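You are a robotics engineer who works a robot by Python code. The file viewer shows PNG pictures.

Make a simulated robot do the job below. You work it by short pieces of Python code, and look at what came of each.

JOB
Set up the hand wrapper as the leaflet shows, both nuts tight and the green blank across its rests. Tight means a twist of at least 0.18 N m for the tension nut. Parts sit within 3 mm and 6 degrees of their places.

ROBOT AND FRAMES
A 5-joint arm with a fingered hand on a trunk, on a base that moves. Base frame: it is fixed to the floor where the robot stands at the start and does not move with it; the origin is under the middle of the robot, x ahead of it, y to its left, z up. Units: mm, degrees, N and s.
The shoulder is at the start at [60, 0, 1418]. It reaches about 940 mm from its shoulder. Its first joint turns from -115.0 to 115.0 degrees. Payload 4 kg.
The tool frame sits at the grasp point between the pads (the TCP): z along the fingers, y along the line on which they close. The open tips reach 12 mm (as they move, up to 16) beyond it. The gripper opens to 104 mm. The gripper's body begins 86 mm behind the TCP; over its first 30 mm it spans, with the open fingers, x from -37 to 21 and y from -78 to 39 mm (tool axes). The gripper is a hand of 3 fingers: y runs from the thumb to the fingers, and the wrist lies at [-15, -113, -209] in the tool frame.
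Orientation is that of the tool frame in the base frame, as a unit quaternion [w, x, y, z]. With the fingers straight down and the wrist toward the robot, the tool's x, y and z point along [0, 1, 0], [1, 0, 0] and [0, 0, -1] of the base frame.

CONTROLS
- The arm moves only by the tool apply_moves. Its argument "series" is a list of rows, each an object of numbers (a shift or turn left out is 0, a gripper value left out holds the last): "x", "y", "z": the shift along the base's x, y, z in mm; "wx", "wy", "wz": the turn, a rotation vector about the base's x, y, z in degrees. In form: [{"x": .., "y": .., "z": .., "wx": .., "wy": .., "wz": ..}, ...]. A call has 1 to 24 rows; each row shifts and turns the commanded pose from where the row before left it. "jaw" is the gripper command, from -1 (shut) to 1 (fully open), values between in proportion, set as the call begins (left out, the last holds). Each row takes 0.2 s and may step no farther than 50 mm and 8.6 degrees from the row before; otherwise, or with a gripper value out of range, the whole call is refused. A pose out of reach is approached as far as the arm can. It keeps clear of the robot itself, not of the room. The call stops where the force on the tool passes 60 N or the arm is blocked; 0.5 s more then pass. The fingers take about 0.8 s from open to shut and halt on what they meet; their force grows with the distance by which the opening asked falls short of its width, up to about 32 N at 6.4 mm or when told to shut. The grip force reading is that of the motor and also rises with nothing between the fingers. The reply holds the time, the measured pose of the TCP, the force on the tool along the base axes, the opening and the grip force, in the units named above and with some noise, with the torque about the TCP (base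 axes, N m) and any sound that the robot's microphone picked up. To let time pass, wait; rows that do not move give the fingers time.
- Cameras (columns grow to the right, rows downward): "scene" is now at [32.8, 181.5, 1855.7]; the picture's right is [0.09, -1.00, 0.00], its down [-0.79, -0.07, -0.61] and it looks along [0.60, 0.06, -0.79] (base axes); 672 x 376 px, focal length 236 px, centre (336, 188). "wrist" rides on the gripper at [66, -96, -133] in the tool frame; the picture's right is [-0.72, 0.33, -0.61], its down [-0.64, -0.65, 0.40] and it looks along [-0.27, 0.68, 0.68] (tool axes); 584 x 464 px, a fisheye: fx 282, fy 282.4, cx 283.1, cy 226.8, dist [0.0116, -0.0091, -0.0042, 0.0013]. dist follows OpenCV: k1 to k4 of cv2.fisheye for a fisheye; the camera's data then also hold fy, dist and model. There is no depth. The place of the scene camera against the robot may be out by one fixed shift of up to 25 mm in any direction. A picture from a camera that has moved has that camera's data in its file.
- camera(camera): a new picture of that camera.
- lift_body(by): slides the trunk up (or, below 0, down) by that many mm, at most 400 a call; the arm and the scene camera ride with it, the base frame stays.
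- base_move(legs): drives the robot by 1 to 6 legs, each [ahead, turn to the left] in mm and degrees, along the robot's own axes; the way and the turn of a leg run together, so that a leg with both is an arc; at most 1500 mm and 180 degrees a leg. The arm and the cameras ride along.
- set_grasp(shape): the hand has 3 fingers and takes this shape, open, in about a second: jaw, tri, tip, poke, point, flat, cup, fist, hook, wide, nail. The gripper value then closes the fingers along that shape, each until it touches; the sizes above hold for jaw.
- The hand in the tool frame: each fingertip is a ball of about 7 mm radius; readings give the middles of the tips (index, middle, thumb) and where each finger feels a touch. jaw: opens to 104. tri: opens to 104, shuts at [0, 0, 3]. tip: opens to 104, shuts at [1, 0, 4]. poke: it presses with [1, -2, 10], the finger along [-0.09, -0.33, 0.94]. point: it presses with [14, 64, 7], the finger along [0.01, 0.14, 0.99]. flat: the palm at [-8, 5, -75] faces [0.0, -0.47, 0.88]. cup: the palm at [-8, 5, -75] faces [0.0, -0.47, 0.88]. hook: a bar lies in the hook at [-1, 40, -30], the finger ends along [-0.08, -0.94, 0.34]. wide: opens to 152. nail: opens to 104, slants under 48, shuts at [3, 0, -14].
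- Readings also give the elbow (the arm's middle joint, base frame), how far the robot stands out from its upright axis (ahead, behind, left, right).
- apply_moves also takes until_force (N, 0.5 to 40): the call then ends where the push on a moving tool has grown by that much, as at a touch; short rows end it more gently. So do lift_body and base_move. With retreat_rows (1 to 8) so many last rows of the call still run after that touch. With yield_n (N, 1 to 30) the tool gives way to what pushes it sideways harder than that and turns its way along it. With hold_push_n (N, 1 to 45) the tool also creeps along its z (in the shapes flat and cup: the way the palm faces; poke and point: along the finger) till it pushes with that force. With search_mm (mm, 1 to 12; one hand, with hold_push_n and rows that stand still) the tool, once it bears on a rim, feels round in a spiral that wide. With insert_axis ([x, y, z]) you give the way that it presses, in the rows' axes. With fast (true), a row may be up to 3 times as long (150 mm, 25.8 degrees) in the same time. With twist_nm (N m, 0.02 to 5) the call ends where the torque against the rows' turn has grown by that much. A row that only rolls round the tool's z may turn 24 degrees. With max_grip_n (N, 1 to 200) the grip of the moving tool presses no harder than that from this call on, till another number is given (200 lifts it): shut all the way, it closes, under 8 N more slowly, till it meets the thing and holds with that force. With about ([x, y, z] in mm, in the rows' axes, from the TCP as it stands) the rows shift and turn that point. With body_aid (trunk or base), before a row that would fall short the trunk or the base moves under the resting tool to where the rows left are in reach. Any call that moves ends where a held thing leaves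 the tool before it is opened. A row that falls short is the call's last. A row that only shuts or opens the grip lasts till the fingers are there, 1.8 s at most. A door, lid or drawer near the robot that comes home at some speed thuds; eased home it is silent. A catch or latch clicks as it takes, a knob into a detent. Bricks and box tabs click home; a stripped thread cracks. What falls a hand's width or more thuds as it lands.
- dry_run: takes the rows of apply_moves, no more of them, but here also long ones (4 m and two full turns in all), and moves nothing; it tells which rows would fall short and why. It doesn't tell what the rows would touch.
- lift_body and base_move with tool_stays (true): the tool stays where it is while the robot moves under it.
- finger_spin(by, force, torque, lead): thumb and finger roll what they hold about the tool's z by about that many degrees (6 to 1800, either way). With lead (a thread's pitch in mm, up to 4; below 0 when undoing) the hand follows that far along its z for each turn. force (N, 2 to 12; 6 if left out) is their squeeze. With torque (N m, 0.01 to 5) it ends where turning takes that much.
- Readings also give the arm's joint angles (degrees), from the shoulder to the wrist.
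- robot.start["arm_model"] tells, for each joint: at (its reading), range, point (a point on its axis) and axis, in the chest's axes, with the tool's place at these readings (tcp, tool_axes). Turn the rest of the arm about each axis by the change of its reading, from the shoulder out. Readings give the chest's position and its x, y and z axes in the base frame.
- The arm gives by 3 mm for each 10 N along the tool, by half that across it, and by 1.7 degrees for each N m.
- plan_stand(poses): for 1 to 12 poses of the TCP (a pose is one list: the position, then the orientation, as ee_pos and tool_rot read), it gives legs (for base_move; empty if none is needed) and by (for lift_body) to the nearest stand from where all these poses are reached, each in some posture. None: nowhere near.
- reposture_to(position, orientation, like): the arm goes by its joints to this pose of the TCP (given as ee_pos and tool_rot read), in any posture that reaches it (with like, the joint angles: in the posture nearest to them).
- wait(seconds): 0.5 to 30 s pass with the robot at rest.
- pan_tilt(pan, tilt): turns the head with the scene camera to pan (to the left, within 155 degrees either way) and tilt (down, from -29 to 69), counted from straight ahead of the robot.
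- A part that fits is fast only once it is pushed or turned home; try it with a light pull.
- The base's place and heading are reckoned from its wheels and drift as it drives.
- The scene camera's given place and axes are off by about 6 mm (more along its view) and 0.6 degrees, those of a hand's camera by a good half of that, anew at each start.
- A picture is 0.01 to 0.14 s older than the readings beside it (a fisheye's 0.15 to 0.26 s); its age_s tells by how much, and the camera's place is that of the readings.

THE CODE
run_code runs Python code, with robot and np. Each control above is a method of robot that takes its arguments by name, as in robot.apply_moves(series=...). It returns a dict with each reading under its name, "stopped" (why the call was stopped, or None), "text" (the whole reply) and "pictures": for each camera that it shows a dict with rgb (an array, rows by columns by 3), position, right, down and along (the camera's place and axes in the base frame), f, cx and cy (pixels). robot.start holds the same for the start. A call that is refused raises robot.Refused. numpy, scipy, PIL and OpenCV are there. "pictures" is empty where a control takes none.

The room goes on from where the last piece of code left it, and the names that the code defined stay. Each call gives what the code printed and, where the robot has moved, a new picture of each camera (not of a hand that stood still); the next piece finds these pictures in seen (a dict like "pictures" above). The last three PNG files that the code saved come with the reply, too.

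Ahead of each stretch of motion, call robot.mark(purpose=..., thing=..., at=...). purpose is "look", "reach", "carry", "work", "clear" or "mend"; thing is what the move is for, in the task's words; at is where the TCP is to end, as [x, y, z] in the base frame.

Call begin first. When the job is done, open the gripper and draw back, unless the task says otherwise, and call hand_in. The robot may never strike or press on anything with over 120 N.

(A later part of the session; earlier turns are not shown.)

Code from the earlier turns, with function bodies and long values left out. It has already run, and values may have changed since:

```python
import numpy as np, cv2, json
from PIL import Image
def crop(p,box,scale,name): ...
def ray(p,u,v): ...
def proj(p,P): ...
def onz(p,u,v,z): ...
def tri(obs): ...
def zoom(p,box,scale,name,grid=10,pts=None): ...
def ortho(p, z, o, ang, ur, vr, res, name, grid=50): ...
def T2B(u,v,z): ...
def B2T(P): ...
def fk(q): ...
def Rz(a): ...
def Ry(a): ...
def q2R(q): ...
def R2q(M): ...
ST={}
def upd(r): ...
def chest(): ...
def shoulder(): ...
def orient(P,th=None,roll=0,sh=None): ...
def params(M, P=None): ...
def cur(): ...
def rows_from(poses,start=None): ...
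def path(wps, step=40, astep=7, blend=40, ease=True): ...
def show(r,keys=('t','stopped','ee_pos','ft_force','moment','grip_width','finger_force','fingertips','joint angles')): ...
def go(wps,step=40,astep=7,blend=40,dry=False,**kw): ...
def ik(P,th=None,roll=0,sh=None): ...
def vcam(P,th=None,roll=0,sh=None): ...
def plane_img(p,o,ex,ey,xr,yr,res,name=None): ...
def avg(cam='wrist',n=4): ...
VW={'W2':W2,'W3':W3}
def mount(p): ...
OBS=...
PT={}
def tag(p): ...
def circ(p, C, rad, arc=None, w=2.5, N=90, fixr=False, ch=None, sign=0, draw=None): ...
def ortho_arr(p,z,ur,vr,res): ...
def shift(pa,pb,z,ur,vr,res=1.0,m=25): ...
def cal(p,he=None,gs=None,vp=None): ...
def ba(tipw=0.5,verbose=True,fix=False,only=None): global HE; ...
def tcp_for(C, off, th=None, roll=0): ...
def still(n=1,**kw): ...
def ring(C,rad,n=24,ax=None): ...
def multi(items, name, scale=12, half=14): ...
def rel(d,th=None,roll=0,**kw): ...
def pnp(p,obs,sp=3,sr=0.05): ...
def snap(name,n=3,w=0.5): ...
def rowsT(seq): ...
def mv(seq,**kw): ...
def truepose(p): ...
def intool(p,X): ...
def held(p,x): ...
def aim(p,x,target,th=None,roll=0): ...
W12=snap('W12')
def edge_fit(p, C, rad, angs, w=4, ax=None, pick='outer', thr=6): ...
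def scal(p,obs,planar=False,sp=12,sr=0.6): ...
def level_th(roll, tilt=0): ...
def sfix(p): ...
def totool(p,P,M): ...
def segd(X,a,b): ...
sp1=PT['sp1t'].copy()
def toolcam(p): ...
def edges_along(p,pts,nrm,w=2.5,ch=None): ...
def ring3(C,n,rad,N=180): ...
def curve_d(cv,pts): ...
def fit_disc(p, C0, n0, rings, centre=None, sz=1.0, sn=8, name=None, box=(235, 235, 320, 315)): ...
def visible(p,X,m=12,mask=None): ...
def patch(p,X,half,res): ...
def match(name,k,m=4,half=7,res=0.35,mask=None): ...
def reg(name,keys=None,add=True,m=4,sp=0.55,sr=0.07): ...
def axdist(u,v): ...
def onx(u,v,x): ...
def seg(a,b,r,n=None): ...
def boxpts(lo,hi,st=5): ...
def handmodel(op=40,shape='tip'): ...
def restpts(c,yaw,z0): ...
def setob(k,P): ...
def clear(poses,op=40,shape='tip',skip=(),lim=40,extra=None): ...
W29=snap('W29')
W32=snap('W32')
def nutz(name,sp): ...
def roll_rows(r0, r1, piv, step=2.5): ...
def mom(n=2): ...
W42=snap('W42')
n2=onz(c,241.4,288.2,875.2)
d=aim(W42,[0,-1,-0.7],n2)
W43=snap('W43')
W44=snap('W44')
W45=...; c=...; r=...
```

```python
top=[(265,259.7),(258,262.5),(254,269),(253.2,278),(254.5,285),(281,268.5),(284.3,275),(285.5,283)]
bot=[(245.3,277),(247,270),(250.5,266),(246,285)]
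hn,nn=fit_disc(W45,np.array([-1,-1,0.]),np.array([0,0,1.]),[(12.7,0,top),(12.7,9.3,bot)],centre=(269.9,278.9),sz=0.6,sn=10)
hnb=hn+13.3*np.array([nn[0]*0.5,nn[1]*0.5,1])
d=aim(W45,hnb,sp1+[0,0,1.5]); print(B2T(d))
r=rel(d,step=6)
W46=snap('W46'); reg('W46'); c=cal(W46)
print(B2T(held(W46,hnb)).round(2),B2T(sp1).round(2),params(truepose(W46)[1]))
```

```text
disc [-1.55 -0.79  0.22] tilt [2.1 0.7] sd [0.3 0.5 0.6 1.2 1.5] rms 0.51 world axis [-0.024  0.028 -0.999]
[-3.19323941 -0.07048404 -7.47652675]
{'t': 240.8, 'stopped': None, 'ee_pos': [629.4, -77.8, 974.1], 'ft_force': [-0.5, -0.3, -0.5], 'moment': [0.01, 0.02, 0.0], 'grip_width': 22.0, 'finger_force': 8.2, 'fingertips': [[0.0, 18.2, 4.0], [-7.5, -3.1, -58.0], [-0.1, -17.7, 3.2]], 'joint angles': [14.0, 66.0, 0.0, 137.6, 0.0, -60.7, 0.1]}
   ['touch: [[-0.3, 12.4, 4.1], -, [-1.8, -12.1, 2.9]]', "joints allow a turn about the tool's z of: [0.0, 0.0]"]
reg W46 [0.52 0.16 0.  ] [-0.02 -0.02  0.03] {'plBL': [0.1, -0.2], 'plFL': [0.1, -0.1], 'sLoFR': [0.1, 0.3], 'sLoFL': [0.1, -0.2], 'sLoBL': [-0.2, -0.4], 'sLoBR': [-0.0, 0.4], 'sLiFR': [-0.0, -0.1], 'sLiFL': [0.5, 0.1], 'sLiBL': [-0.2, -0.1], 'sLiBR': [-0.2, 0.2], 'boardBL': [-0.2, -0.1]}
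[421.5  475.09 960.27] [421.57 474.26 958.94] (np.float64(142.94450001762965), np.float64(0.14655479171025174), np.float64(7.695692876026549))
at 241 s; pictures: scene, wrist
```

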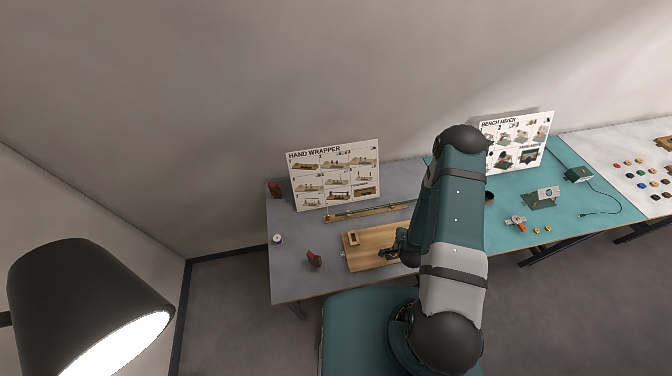

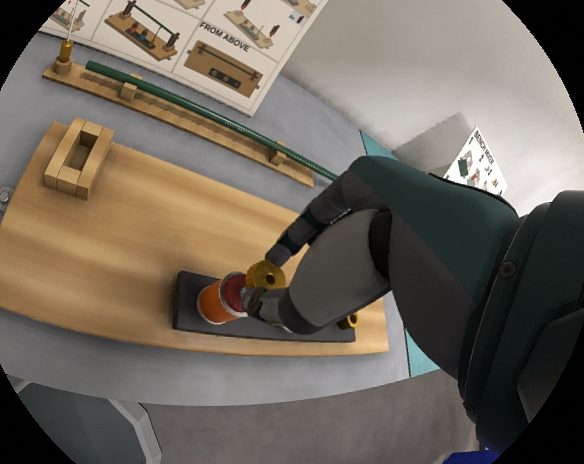

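```python
robot.mark(purpose='work',thing='second tension nut',at=(cur()[0]-[0,0,20]).tolist())
r=mv([(0.2,-0.4,-1),(0,0,-1.5),(0,0,-1.5)]+[(0,0,-3)]*3+[(0,0,-1.5)]*3,until_force=4)
r=still(5,hold_push_n=3)
W47=snap('W47'); reg('W47'); c=cal(W47)
print(B2T(held(W47,hnb)).round(2),B2T(sp1).round(2),ST['ft_force'])
zoom(c,(210,230,320,340),9,'a.png',10,pts=[sp1,held(W47,hn)])
```

```text
{'t': 243.5, 'stopped': None, 'ee_pos': [630.1, -78.8, 959.0], 'ft_force': [-0.6, 1.0, 1.9], 'moment': [-0.02, -0.02, 0.01], 'grip_width': 23.1, 'finger_force': 8.6, 'fingertips': [[0.7, 16.3, 2.3], [-7.5, -3.1, -58.0], [-0.1, -17.7, 3.2]], 'joint angles': [14.1, 69.0, 0.0, 135.4, 0.0, -61.6, 0.0]}
   ['touch: [[-0.2, 12.0, 2.9], -, [-0.9, -13.3, 2.9]]', "joints allow a turn about the tool's z of: [0.0, 0.0]"]
{'t': 244.6, 'stopped': None, 'ee_pos': [630.1, -78.8, 959.1], 'ft_force': [-0.2, 1.0, 2.5], 'moment': [0.02, 0.02, -0.02], 'grip_width': 22.7, 'finger_force': 8.1, 'fingertips': [[0.7, 16.3, 2.3], [-7.5, -3.1, -58.0], [-0.1, -17.7, 3.2]], 'joint angles': [14.1, 69.0, 0.0, 135.5, 0.0, -61.6, 0.0]}
   ['mean force: [-0.52, 1.33, 2.78]', 'touch: [[0.5, 12.7, 2.8], -, [-0.6, -12.3, 3.0]]', "joints allow a turn about the tool's z of: [0.0, 0.0]"]
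reg W47 [ 0.55  0.17 -0.28] [-0.03 -0.01  0.03] {'plBL': [0.0, -0.0], 'plFL': [0.2, -0.3], 'sLoFR': [0.1, 0.3], 'sLoFL': [0.1, -0.1], 'sLoBL': [-0.0, -0.4], 'sLoBR': [-0.1, 0.5], 'sLiFR': [-0.1, -0.0], 'sLiFL': [0.5, 0.1], 'sLiBL': [-0.2, -0.2], 'sLiBR': [-0.2, 0.3], 'boardBL': [-0.3, -0.1]}
[421.81 474.87 945.04] [421.57 474.26 958.94] [-0.2, 0.7, 2.4]
at 245 s; pictures: scene, wrist, a.png
```

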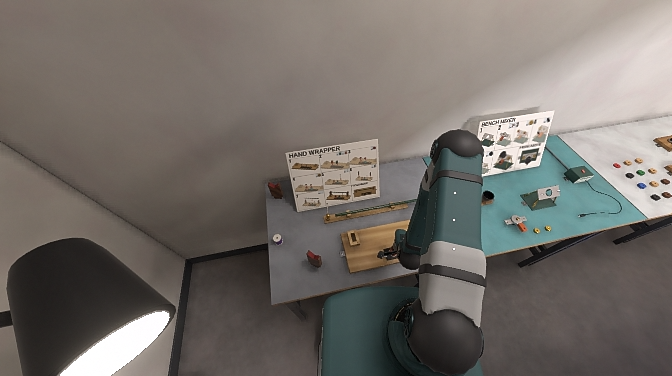

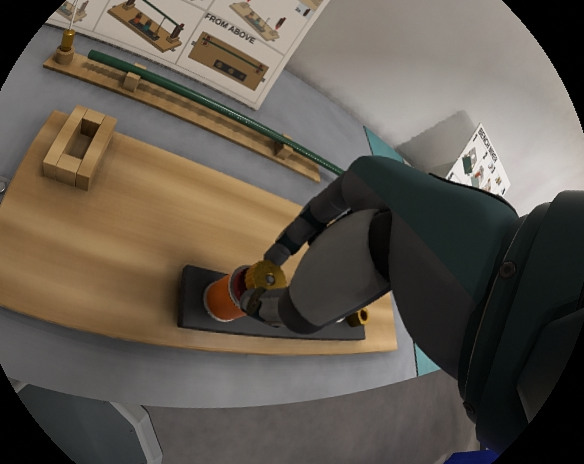

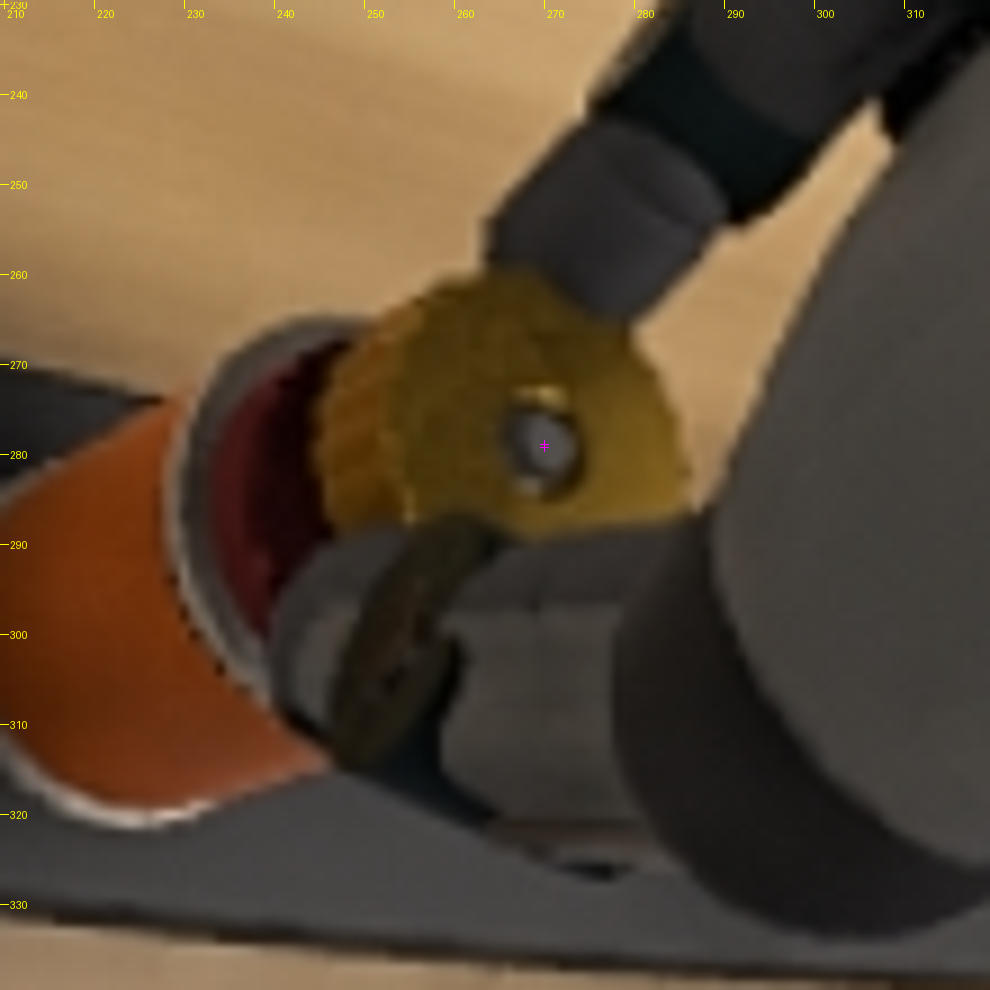

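```python
r=still(1,max_grip_n=12)
r=upd(robot.finger_spin(by=1300,force=12,lead=1.4)); print(r['text'])
W48=snap('W48'); reg('W48'); c=cal(W48)
zoom(c,(210,230,320,340),9,'a.png',10,pts=[sp1]+ring(np.r_[sp1[:2],955],12.7))
print(intool(W48,np.r_[sp1[:2],955]))
```

```text
{'t': 245.8, 'stopped': None, 'ee_pos': [629.9, -78.5, 959.0], 'ft_force': [-0.7, 1.6, 4.2], 'moment': [0.01, -0.01, 0.04], 'grip_width': 20.5, 'finger_force': 11.7, 'fingertips': [[-1.0, 17.1, 3.8], [-7.5, -3.1, -58.0], [1.3, -18.9, 3.0]], 'joint angles': [14.1, 69.0, 0.0, 135.5, 0.0, -61.6, 0.0]}
   ['mean force: [-1.05, 1.68, 2.6]', 'touch: [[-1.0, 13.2, 3.9], -, [-0.6, -13.6, 2.8]]', "joints allow a turn about the tool's z of: [0.0, 0.0]"]
t: 299.2
ee_pos: [631.0, -78.0, 952.5]
tool_rot: [0.001, 0.659, 0.752, 0.0]
ft_force: [-0.4, 0.3, -1.1]
moment: [0.01, -0.04, -0.01]
grip_width: 28.4
finger_force: 0.1
shape: tip
fingertips: [[10.0, 18.8, 2.7], [-8.3, -3.0, -50.9], [-7.4, -19.6, 2.5]]
joint angles: [14.1, 70.2, 0.0, 134.7, 0.0, -61.9, 0.0]
elbow: [634.3, -92.8, 1498.4]
trunk travel left (down, up): [-932.0, 58.0]
robot x, y, heading: [247.6, -162.7, 21.6]
stands out: [458.0, 286.0, 326.0, 326.0]
chest position: [248.9, -158.9, 1419.3]
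chest axes: [[0.93, 0.3676, -0.0001], [-0.3676, 0.93, 0.0], [0.0001, 0.0, 1.0]]
head pan, tilt: [0.1, 54.9]
fingers rolled: 1310.0
strokes: 27
reg W48 [ 0.51 -0.23 -0.26] [-0.03  0.01  0.02] {'plBL': [0.0, 0.1], 'plFL': [0.2, -0.3], 'sLoFR': [-0.0, 0.3], 'sLoFL': [-0.0, -0.0], 'sLoBL': [-0.0, -0.4], 'sLoBR': [0.2, 0.6], 'sLiFR': [-0.1, -0.0], 'sLiFL': [0.5, 0.1], 'sLiBL': [-0.2, -0.2], 'sLiBR': [-0.2, 0.2], 'boardBL': [-0.3, -0.1]}
[-1.11984038 -1.05644726 -2.75368582]
at 300 s; pictures: scene, wrist, a.png
```

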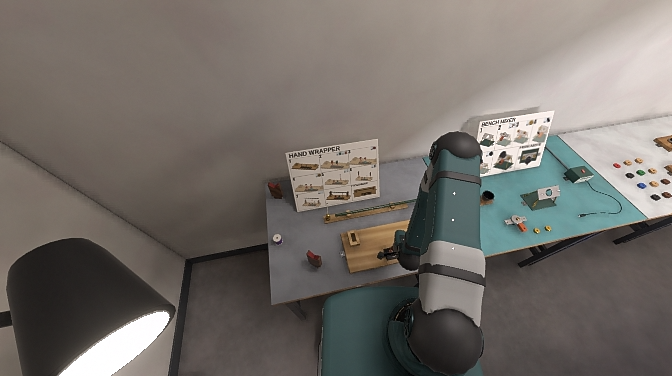

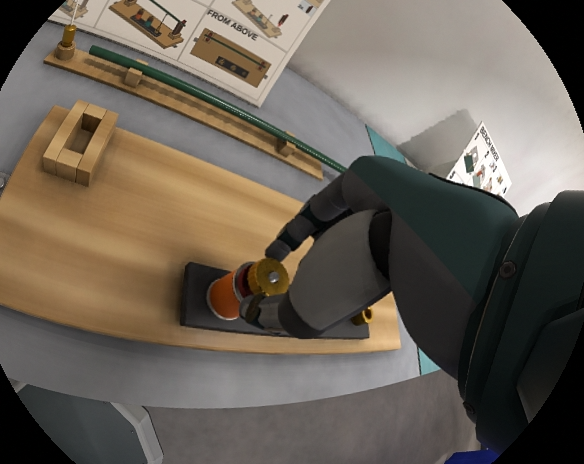

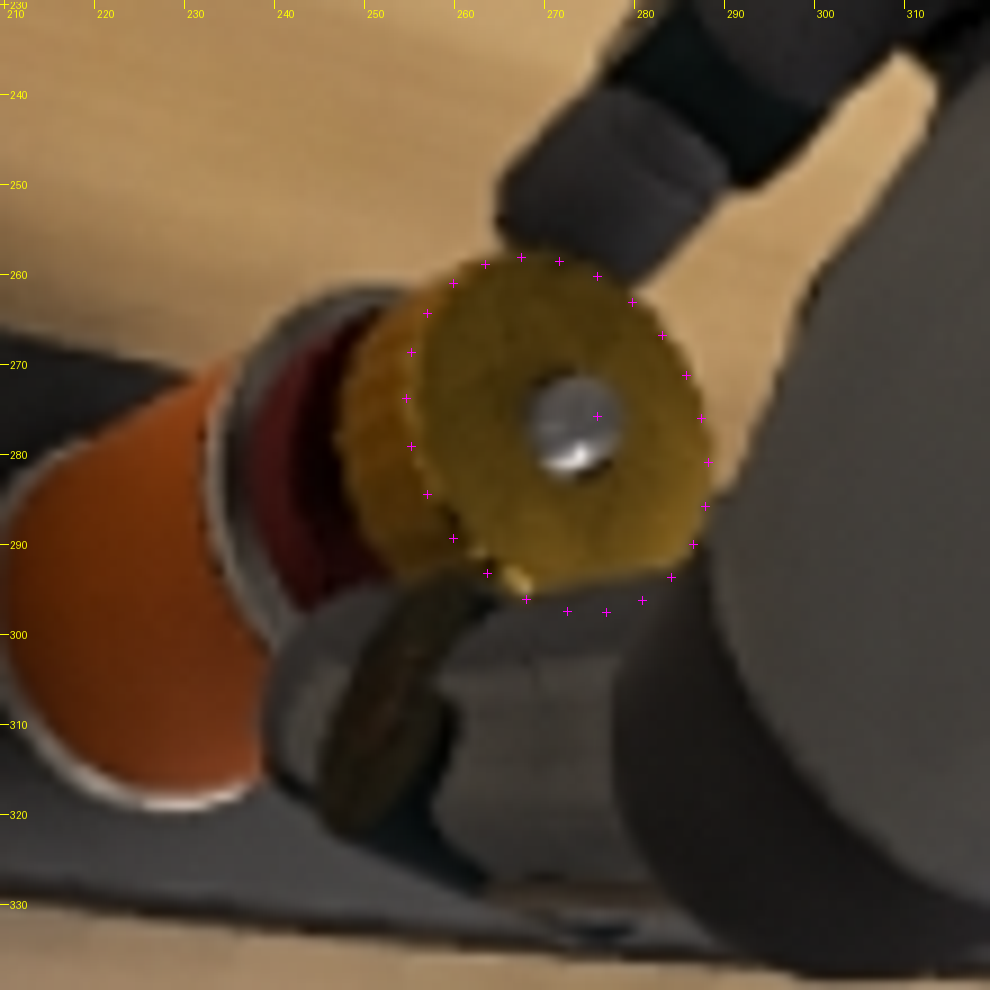

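```python
r=still(1,jaw=-1,max_grip_n=200)
r=upd(robot.apply_moves(series=roll_rows(0,8,np.array([-1,-0.5,3.2]),2),twist_nm=0.22)); show(r)
```

```text
{'t': 300.9, 'stopped': None, 'ee_pos': [630.8, -78.1, 952.3], 'ft_force': [-0.3, -0.4, -0.6], 'moment': [-0.02, -0.01, -0.02], 'grip_width': 16.8, 'finger_force': 31.9, 'fingertips': [[1.1, 16.0, 4.0], [-8.5, -3.6, -51.4], [-1.0, -17.4, 2.5]], 'joint angles': [14.1, 70.2, 0.0, 134.6, 0.0, -62.0, 0.0]}
   ['mean force: [0.23, -0.24, 0.23]', 'touch: [[0.8, 13.2, 3.6], -, [-0.1, -12.0, 2.6]]', "joints allow a turn about the tool's z of: [0.0, 0.0]"]
{'t': 302.3, 'stopped': None, 'ee_pos': [630.7, -77.5, 952.1], 'ft_force': [-1.4, 0.5, 0.5], 'moment': [0.02, -0.01, 0.01], 'grip_width': 16.2, 'finger_force': 31.6, 'fingertips': [[1.1, 16.0, 4.0], [-8.2, -1.7, -57.6], [-3.4, -15.5, 1.5]], 'joint angles': [14.9, 70.8, 0.0, 134.7, 0.0, -62.9, 8.1]}
   ['touch: [[1.6, 13.4, 4.1], -, [-2.2, -11.6, 3.0]]', "joints allow a turn about the tool's z of: [0.0, 0.0]"]
at 302 s; pictures: scene, wrist
```

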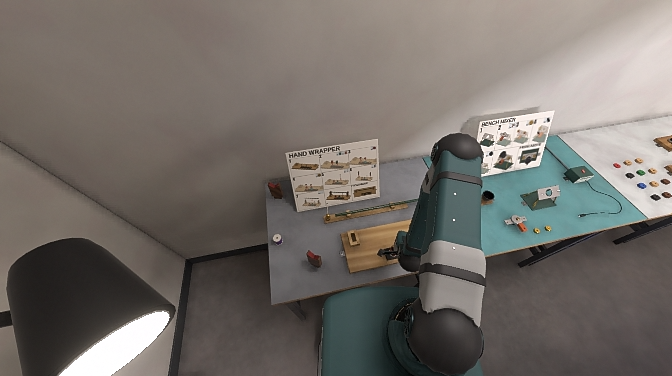

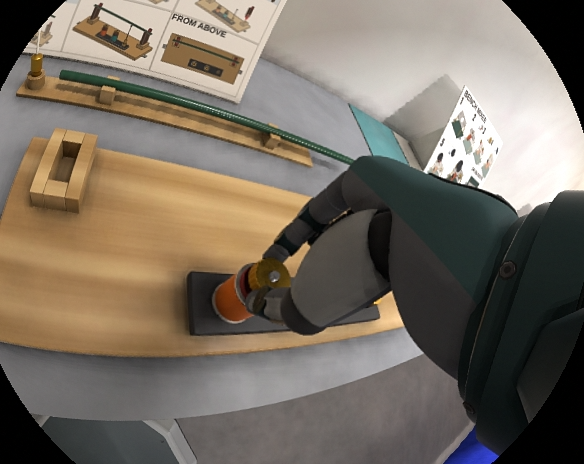

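```python
r=still(1,jaw=-0.42,max_grip_n=12)
r=upd(robot.apply_moves(series=roll_rows(8,0,np.array([-1,-0.5,3.2]),4))); show(r)
r=upd(robot.finger_spin(by=720,force=12,torque=0.14,lead=1.0)); print(r['text'])
W49=snap('W49'); reg('W49'); c=cal(W49)
zoom(c,(210,230,320,340),9,'a.png',10,pts=[sp1]+ring(np.r_[sp1[:2],955],12.7))
print(intool(W49,np.r_[sp1[:2],955]))
```

```text
{'t': 303.6, 'stopped': None, 'ee_pos': [630.3, -77.9, 951.8], 'ft_force': [0.0, 0.6, 0.6], 'moment': [0.0, 0.03, 0.04], 'grip_width': 31.0, 'finger_force': 0.0, 'fingertips': [[-0.4, 22.2, 4.8], [-8.8, -3.2, -49.1], [-0.2, -24.0, 2.1]], 'joint angles': [14.9, 70.9, 0.0, 134.7, 0.0, -62.9, 8.1]}
   ['mean force: [-0.36, 0.09, 0.19]', "joints allow a turn about the tool's z of: [0.0, 0.0]"]
{'t': 304.4, 'stopped': None, 'ee_pos': [629.8, -78.2, 952.2], 'ft_force': [0.3, -0.6, 0.0], 'moment': [-0.01, 0.02, -0.01], 'grip_width': 31.0, 'finger_force': 0.1, 'fingertips': [[-0.4, 22.2, 4.8], [-8.9, -4.1, -46.9], [-0.2, -24.0, 2.1]], 'joint angles': [14.1, 70.0, 0.0, 134.6, 0.0, -61.4, -0.1]}
   ["joints allow a turn about the tool's z of: [0.0, 0.0]"]
t: 309.7
ee_pos: [630.1, -78.0, 951.0]
tool_rot: [0.0, 0.661, 0.751, 0.0]
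ft_force: [-0.3, -0.4, -0.3]
mean force: [1.22, 0.04, 0.03]
moment: [0.04, 0.0, 0.01]
grip_width: 27.2
finger_force: 0.0
shape: tip
fingertips: [[0.8, 21.3, 5.4], [-9.0, -3.1, -50.4], [1.3, -23.9, 3.5]]
joint angles: [14.2, 70.2, 0.0, 134.5, 0.0, -61.6, 0.1]
elbow: [631.8, -93.0, 1498.7]
trunk travel left (down, up): [-932.0, 58.0]
robot x, y, heading: [247.5, -162.7, 21.5]
stands out: [457.0, 286.0, 326.0, 326.0]
chest position: [248.4, -160.0, 1418.5]
chest axes: [[0.9301, 0.3673, 0.0001], [-0.3673, 0.9301, 0.0004], [0.0, -0.0004, 1.0]]
head pan, tilt: [0.1, 54.9]
fingers rolled: 54.0
strokes: 1
stopped: the twist at the wrist rose to the torque asked for
reg W49 [ 0.33 -0.09  0.37] [-0.01 -0.    0.08] {'plBL': [0.1, 0.0], 'plFL': [0.4, -0.2], 'sLoFR': [-0.0, 0.3], 'sLoFL': [0.0, -0.1], 'sLoBL': [-0.2, -0.5], 'sLoBR': [-0.0, 0.5], 'sLiFR': [-0.0, -0.0], 'sLiFL': [0.5, 0.0], 'sLiBL': [-0.3, -0.2], 'sLiBR': [-0.2, 0.2], 'boardBL': [-0.4, -0.1]}
[-1.17738124 -1.1593187  -3.37066576]
at 310 s; pictures: scene, wrist, a.png
```

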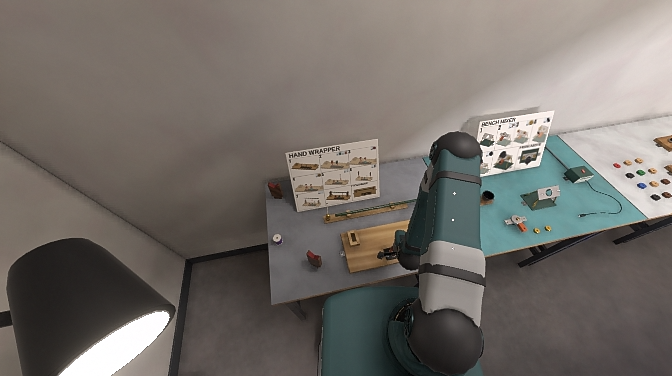

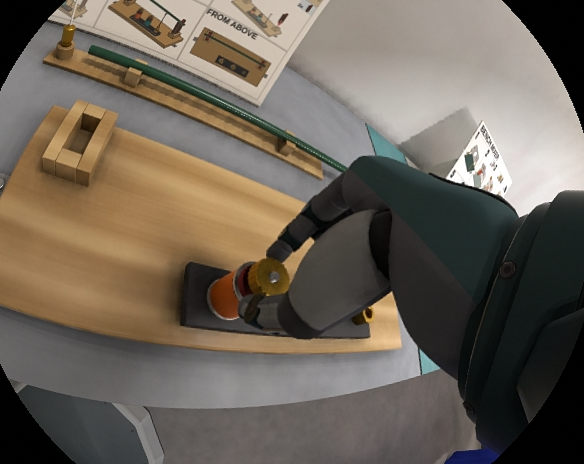

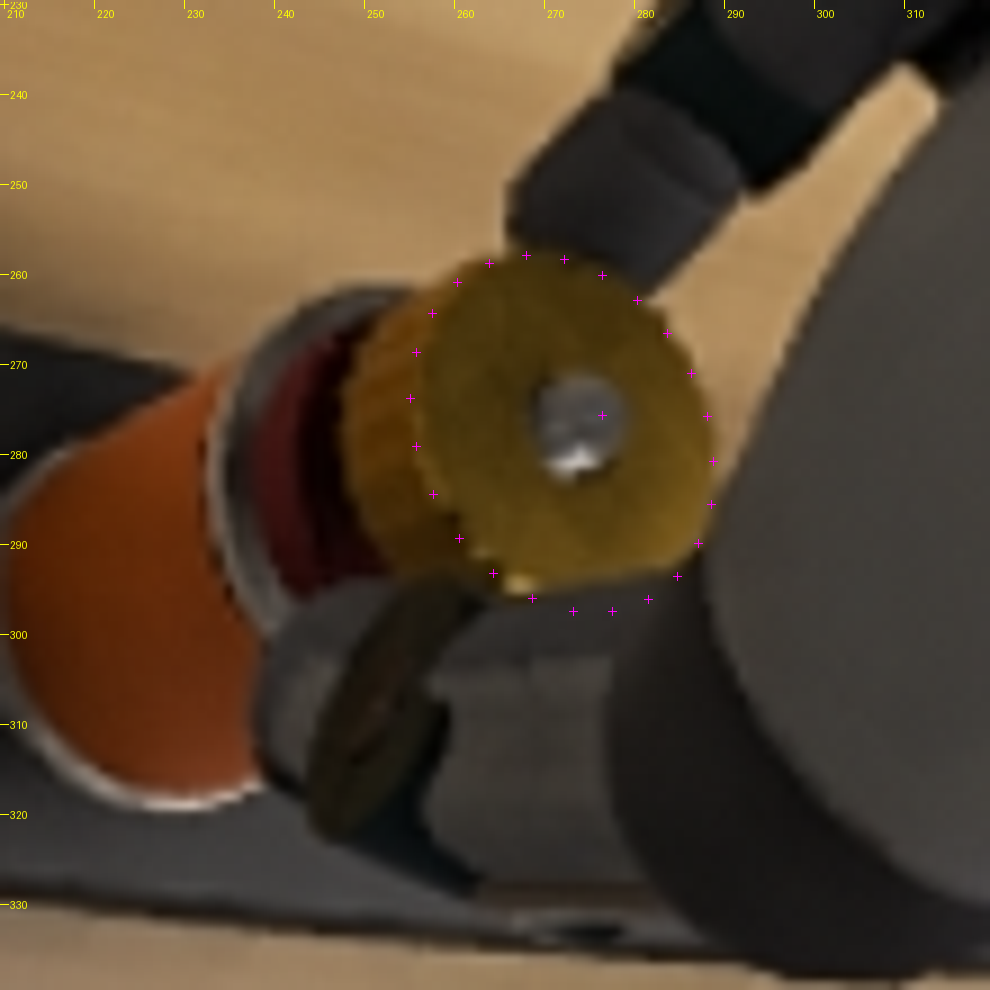

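```python
r=still(1,jaw=-1,max_grip_n=200)
r=upd(robot.apply_moves(series=roll_rows(0,8,np.array([-1,-0.5,3.2]),2),twist_nm=0.22)); show(r)
```

```text
{'t': 311.1, 'stopped': None, 'ee_pos': [630.2, -77.6, 950.7], 'ft_force': [0.5, -0.3, -0.3], 'moment': [-0.01, -0.02, 0.0], 'grip_width': 22.0, 'finger_force': 32.0, 'fingertips': [[1.8, 15.8, 2.8], [-9.0, -3.9, -49.8], [0.2, -17.3, 1.8]], 'joint angles': [14.2, 70.2, 0.0, 134.5, 0.0, -61.7, 0.1]}
   ['mean force: [0.07, 0.09, -0.03]', 'touch: [[0.7, 11.7, 3.1], -, [-0.1, -12.5, 2.0]]', "joints allow a turn about the tool's z of: [0.0, 0.0]"]
{'t': 312.4, 'stopped': None, 'ee_pos': [630.7, -78.5, 951.4], 'ft_force': [2.4, 2.6, -0.4], 'moment': [-0.02, -0.03, 0.09], 'grip_width': 18.8, 'finger_force': 31.6, 'fingertips': [[-0.4, 16.0, 3.4], [-8.2, -2.7, -58.0], [-3.2, -17.7, 2.3]], 'joint angles': [14.9, 70.9, 0.0, 134.6, 0.0, -62.9, 8.0]}
   ['touch: [[0.3, 13.1, 3.0], -, [-2.2, -11.5, 2.1]]', "joints allow a turn about the tool's z of: [0.0, 0.0]"]
at 312 s; pictures: scene, wrist
```

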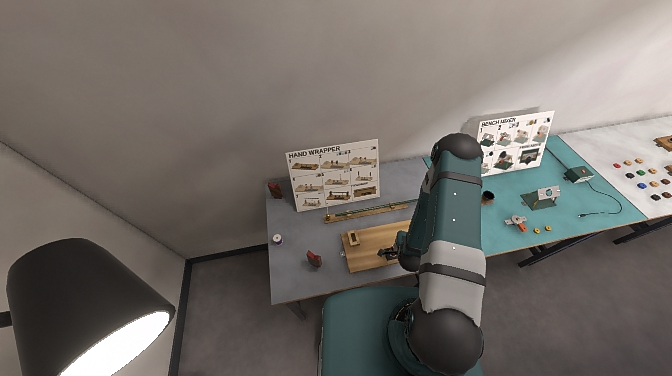

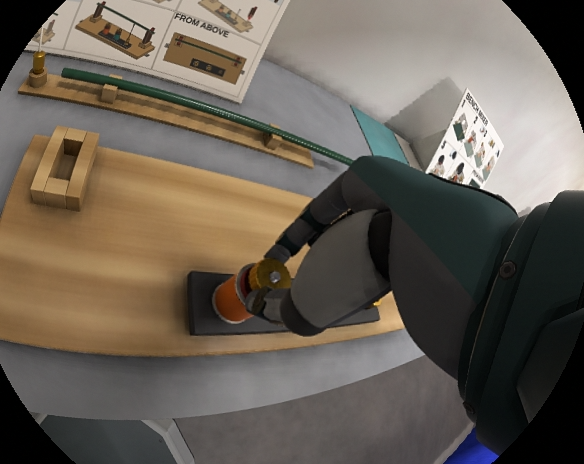

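```python
xr=-cur()[1][:,0]; xr[2]=0; xr/=np.linalg.norm(xr)
rows=roll_rows(8,14,np.array([-1,-0.5,3.2]),2)
for x in rows: x['x']+=0.5*xr[0]; x['y']+=0.5*xr[1]
r=upd(robot.apply_moves(series=rows,twist_nm=0.15)); show(r)
```

```text
{'t': 313.4, 'stopped': None, 'ee_pos': [630.7, -78.8, 951.5], 'ft_force': [2.4, 5.1, -0.2], 'moment': [0.02, -0.03, 0.16], 'grip_width': 18.7, 'finger_force': 32.0, 'fingertips': [[1.1, 15.6, 2.9], [-8.2, -2.7, -58.0], [-3.2, -17.7, 2.3]], 'joint angles': [15.5, 71.6, 0.0, 134.8, 0.0, -64.2, 13.7]}
   ['touch: [[0.6, 12.4, 2.0], -, [-2.4, -11.7, 2.3]]', "joints allow a turn about the tool's z of: [0.0, 0.0]"]
at 313 s; pictures: scene, wrist
```

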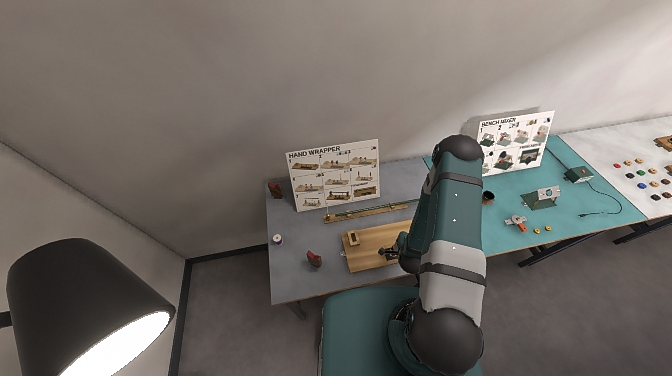

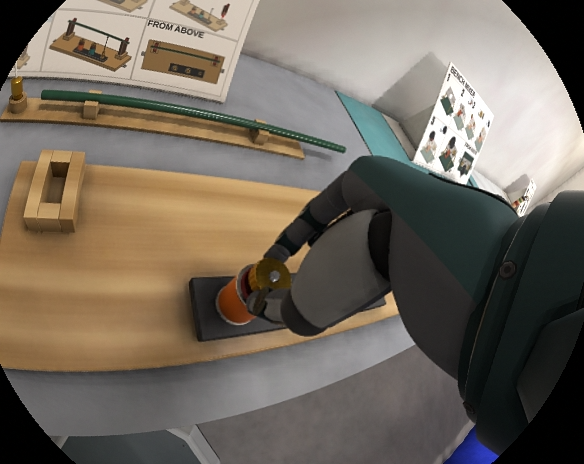

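```python
xr=-cur()[1][:,0]; xr[2]=0; xr/=np.linalg.norm(xr)
rows=roll_rows(14,20,np.array([-1,-0.5,3.2]),2)
for x in rows: x['x']+=0.6*xr[0]; x['y']+=0.6*xr[1]
r=upd(robot.apply_moves(series=rows,twist_nm=0.12)); show(r)
r=upd(robot.wait(seconds=0.5)); show(r)
```

```text
{'t': 314.5, 'stopped': None, 'ee_pos': [630.4, -79.0, 951.9], 'ft_force': [4.7, 4.7, 0.0], 'moment': [0.0, -0.02, 0.26], 'grip_width': 18.7, 'finger_force': 32.0, 'fingertips': [[1.3, 15.8, 4.5], [-8.2, -2.7, -58.0], [-3.5, -16.3, 1.4]], 'joint angles': [16.1, 72.6, 0.0, 135.0, 0.0, -66.5, 19.8]}
   ['touch: [[0.4, 13.1, 2.7], -, [-2.0, -11.9, 2.6]]', "joints allow a turn about the tool's z of: [0.0, 0.0]"]
{'t': 315.0, 'stopped': None, 'ee_pos': [638.4, -80.3, 951.3], 'ft_force': [18.5, 5.5, -2.3], 'moment': [0.03, -0.01, 0.05], 'grip_width': 15.7, 'finger_force': 32.1, 'fingertips': [[0.9, 9.4, 1.5], [-7.1, -3.0, -59.1], [10.3, 13.3, -9.7]], 'joint angles': [16.3, 72.5, 0.0, 134.5, 0.0, -66.3, 19.9]}
   ['mean force: [12.1, 8.36, -0.92]', 'touch: [[1.9, 6.6, -1.0], -, -]']
at 315 s; pictures: scene, wrist
```

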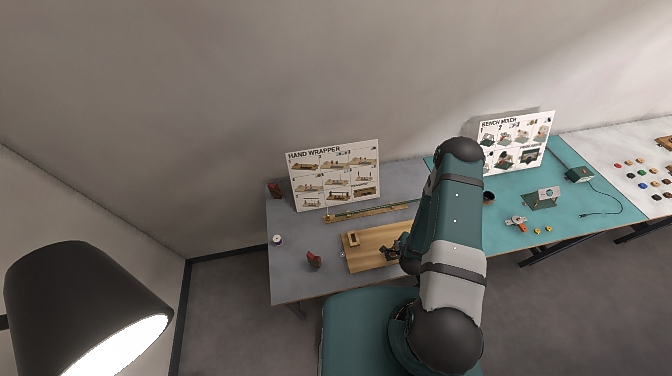

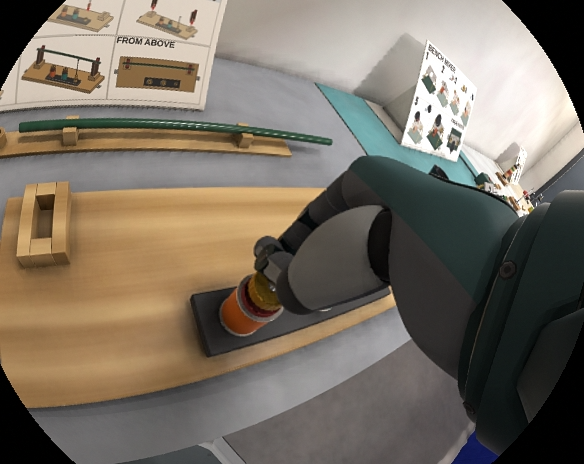

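```python
robot.mark(purpose='clear',thing='second tension nut',at=(cur()[0]+[0,0,30]).tolist())
r=upd(robot.apply_moves(series=[{},{'z':5},{'z':10},{'z':15}],max_grip_n=2)); show(r)
if r['stopped']:
    r=upd(robot.apply_moves(series=[{'z':5},{'z':10},{'z':15}])); show(r)
W50=snap('W50'); reg('W50'); c=cal(W50)
zoom(c,(190,240,400,380),5.5,'a.png',10,pts=[sp1]+ring(np.r_[sp1[:2],955.5],12.7))
```

```text
{'t': 315.8, 'stopped': 'stopped in row 1: the held thing left the tool; the commanded pose is now the measured one', 'ee_pos': [638.1, -80.7, 952.4], 'ft_force': [6.6, -1.5, -0.1], 'moment': [-0.02, -0.06, -0.06], 'grip_width': 9.3, 'finger_force': 17.8, 'fingertips': [[5.7, 7.4, 2.4], [-8.7, -2.1, -60.5], [12.6, 10.7, -6.3]], 'joint angles': [16.4, 72.2, 0.0, 134.3, 0.0, -65.9, 20.0]}
   ["joints allow a turn about the tool's z of: [0.0, 0.0]", 'stopped in row 1: the held thing left the tool; the commanded pose is now the measured one']
{'t': 317.1, 'stopped': None, 'ee_pos': [634.6, -79.9, 984.8], 'ft_force': [-0.5, 0.8, 0.8], 'moment': [0.01, 0.0, -0.03], 'grip_width': 0.5, 'finger_force': 2.9, 'fingertips': [[0.8, 6.7, 4.1], [-8.5, -4.2, -52.0], [1.1, -5.3, 1.6]], 'joint angles': [16.4, 66.4, 0.0, 139.0, 0.0, -64.6, 20.0]}
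   ["joints allow a turn about the tool's z of: [0.0, 0.0]"]
reg W50 [-0.03 -0.15 -0.29] [-0.02  0.01 -0.04] {'plBL': [-0.3, -0.0], 'sLoFR': [-0.0, 0.1], 'sLoFL': [0.2, -0.1], 'sLoBL': [-0.2, -0.1], 'sLoBR': [0.2, 0.4], 'sLiFR': [-0.1, -0.2], 'sLiFL': [0.5, -0.3], 'sLiBL': [-0.3, -0.0], 'sLiBR': [-0.1, 0.3], 'boardBL': [-0.1, 0.0], 'rackFR': [0.4, 0.1]}
at 318 s; pictures: scene, wrist, a.png
```

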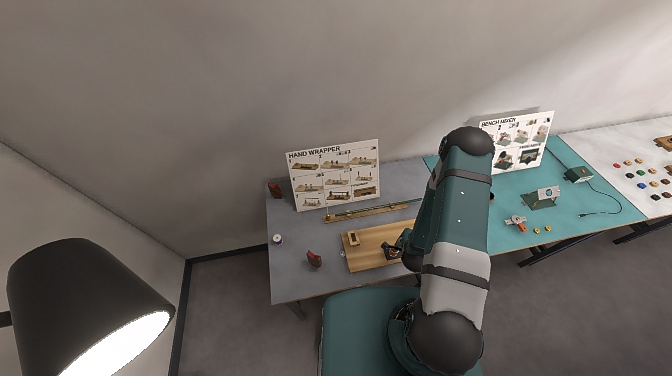

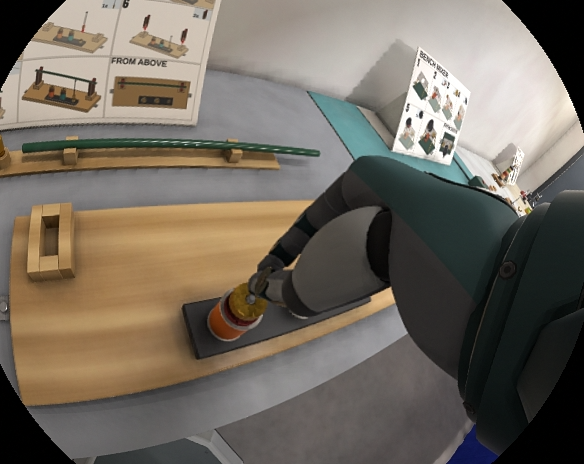

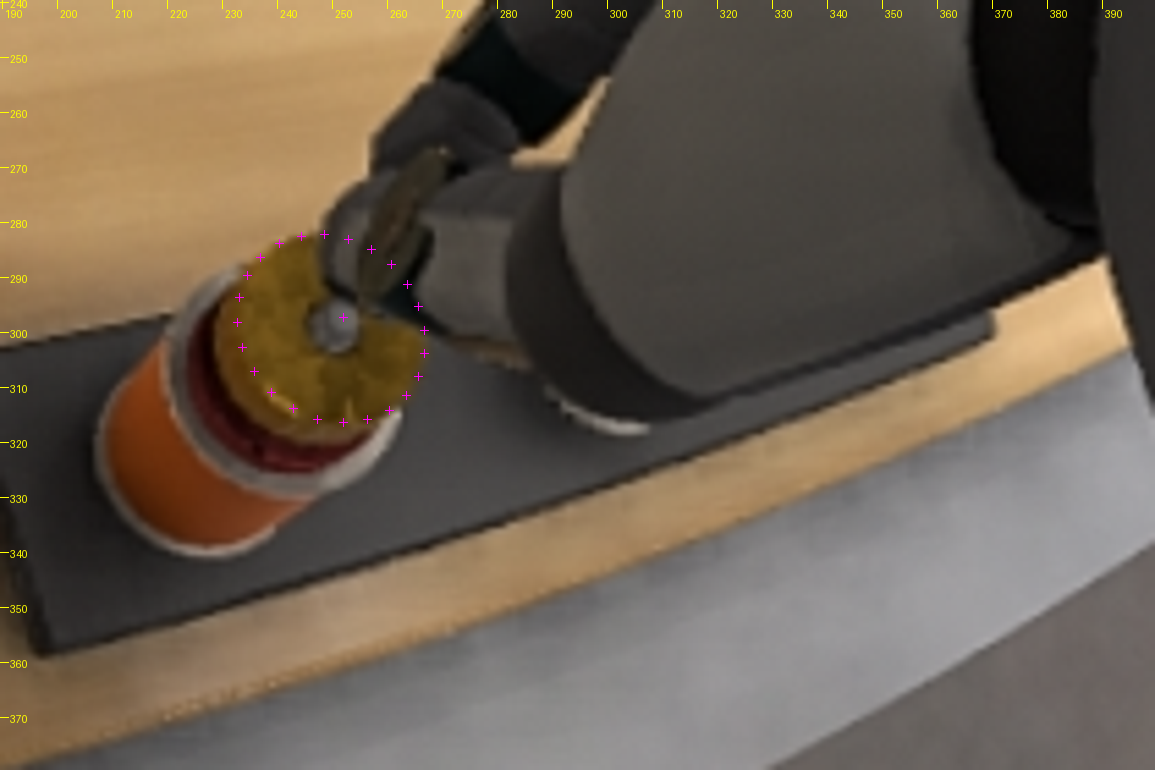

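```python
zoom(W29,(255,335,350,410),11,'a.png',10)
zoom(W32,(325,340,400,420),12,'b.png',10)
zoom(W12,(0,165,100,230),11,'c.png',10)
```

```text
at 318 s; pictures: a.png, b.png, c.png
```

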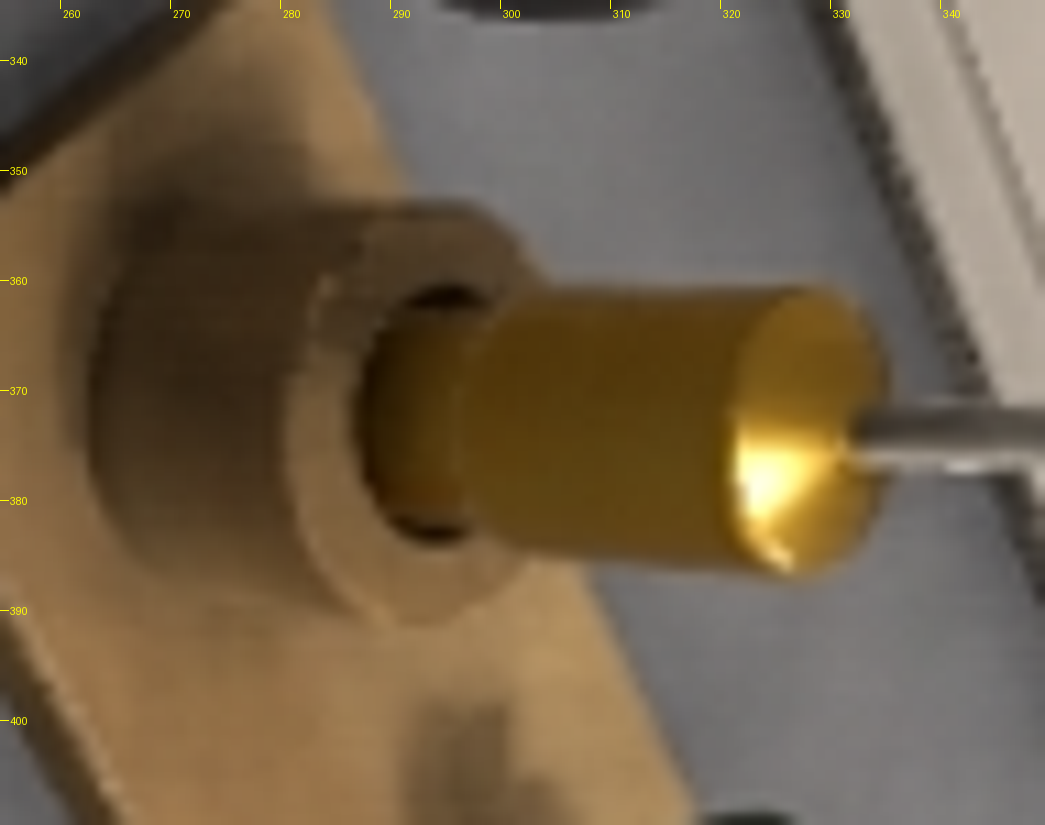

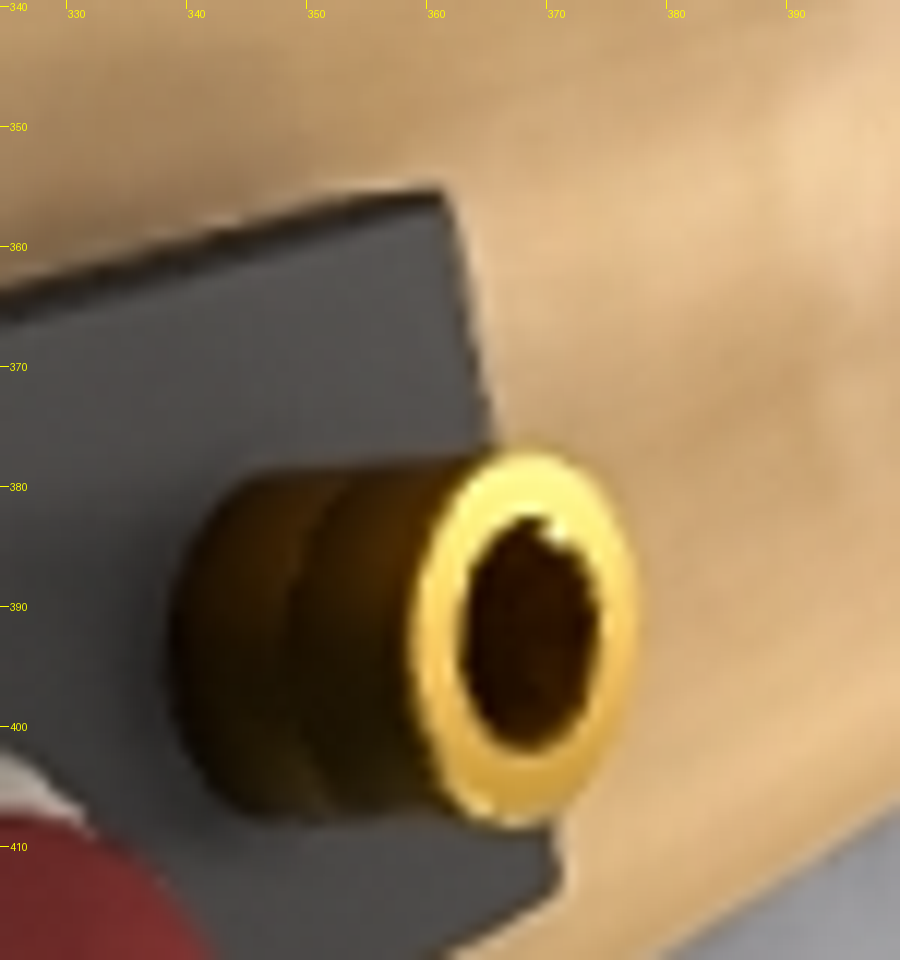

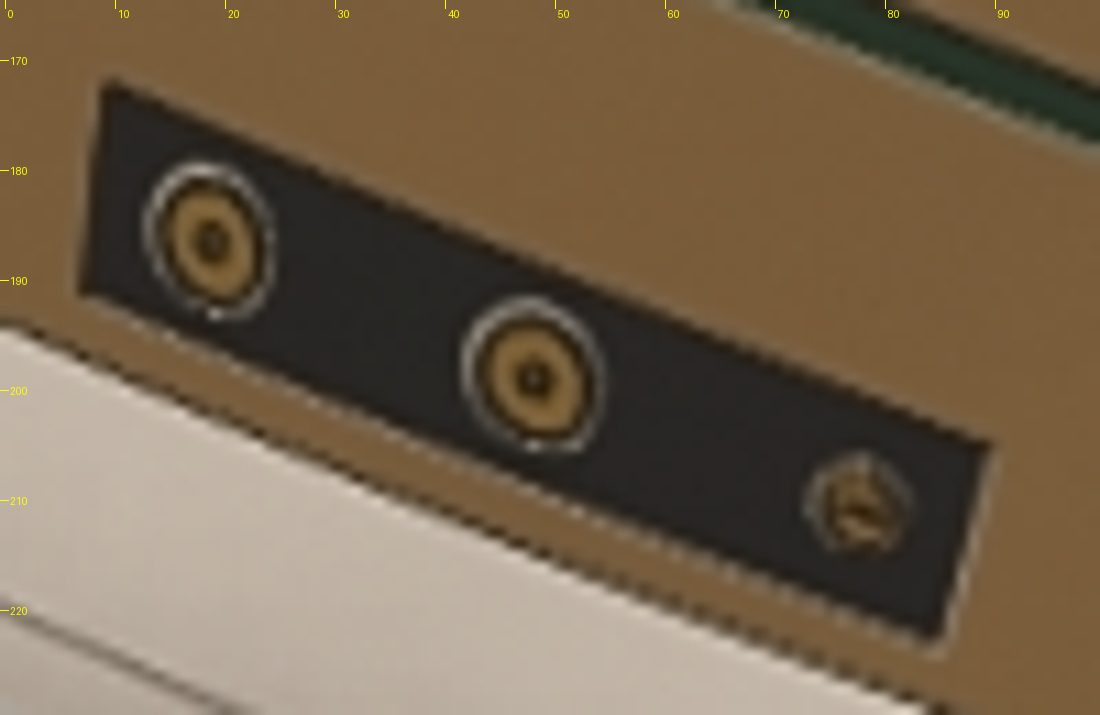

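```python
import inspect
for k in PT: print(k,np.round(B2T(PT[k]),1), len(OBS.get(k,[])))
print(robot.start['arm_model'])
print(ST.keys())
```

```text
sLoBL [253.5 609.3 900.4] 10
sLoBR [295.6 608.8 900.4] 10
sLoFR [295.5 541.7 900.3] 16
sLoFL [253.4 541.7 900.5] 15
sLiBL [265.5 596.1 900.5] 14
sLiBR [284.3 595.7 900.4] 10
sLiFR [283.4 554.8 900.6] 15
sLiFL [265.7 555.  900.5] 10
boardBL [226.  615.1 878.3] 11
orange [538.4 783.7 906.4] 6
red2 [561.2 869.5 866.8] 10
nut1 [132.9 726.6 875.5] 7
rackFL [166.1 686.8 865.7] 3
rackFR [583.3 683.5 868.2] 22
teal [-27.7 734.2 905.1] 0
leafBL [ 47.2 774.  866.9] 6
purple [-52.9 642.9 906.2] 7
teal0 [-27.4 732.8 906.2] 2
sp1t [421.6 474.3 958.9] 6
sp1b [421.4 474.1 891.3] 5
sp2b [505.6 473.7 891.5] 4
plBL [389.6 498.4 891.1] 29
plFL [389.1 449.2 891. ] 28
sp2t [505.6 473.7 958.9] 2
w1 [137.8 583.4 866.8] 3
nLF [ 64.9 517.5 977.1] 2
nLB [ 76.  531.1 977. ] 2
nRB [118.5 496.4 977. ] 2
nRF [107.6 483.  977.3] 2
{'at': [32.23, 96.53, 0.0, 133.4, 0.0, -115.17, 3.1], 'range': [[-112.0, 112.0], [-18.0, 155.0], [0.0, 0.0], [2.0, 147.0], [0.0, 0.0], [-115.0, 115.0], [-172.0, 172.0]], 'point': [[60.0, 0.0, -99.9], [60.0, 0.0, 0.1], [145.5, -54.0, -11.5], [341.6, -177.6, -75.7], [288.5, -144.1, -177.3], [132.4, -45.7, -332.6], [186.1, -79.6, -361.9]], 'axis': [[0.0, 0.0, -1.0], [0.5334, 0.8459, 0.0], [0.0, 0.0, 0.0], [0.5334, 0.8459, 0.0], [0.0, 0.0, 0.0], [0.5334, 0.8459, 0.0], [0.7681, -0.4843, -0.4188]], 'slides': [False, False, False, False, False, False, False], 'tcp': [310.0, -137.6, -462.4], 'tool_axes': [[0.5517, 0.8326, 0.0491], [0.7218, -0.5062, 0.4721], [0.4179, -0.225, -0.8802]]}
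dict_keys(['ee_pos', 'tool_rot', 'chest position', 'chest axes', 'joint angles', 'grip_width', 'fingertips', 'robot x, y, heading', 'ft_force', 'moment', 'shape'])
at 318 s; pictures: none, as the robot has not moved
```

```python
print(ST)
sc=avg('scene',4); Image.fromarray(sc['rgb']).resize((1344,752),Image.BICUBIC).save('sc.png')
Image.fromarray(VW['W50']['rgb']).resize((1168,928),Image.BICUBIC).save('w50.png')
Image.fromarray(VW['W29']['rgb']).resize((1168,928),Image.BICUBIC).save('w29.png')
```

```text
{'ee_pos': [634.7, -79.8, 984.8], 'tool_rot': [-0.066, 0.764, 0.635, 0.087], 'chest position': [248.8, -159.4, 1419.2], 'chest axes': [[0.9299, 0.3678, -0.0001], [-0.3678, 0.9299, 0.0], [0.0, 0.0001, 1.0]], 'joint angles': [16.4, 66.4, 0.0, 139.0, 0.0, -64.6, 20.0], 'grip_width': 0.6, 'fingertips': [[0.8, 6.7, 4.1], [-9.1, -4.3, -53.8], [1.0, -5.9, 3.4]], 'robot x, y, heading': [247.5, -162.7, 21.6], 'ft_force': [-0.8, 0.6, 0.3], 'moment': [0.04, -0.01, 0.02], 'shape': 'tip'}
at 318 s; pictures: sc.png, w50.png, w29.png
```

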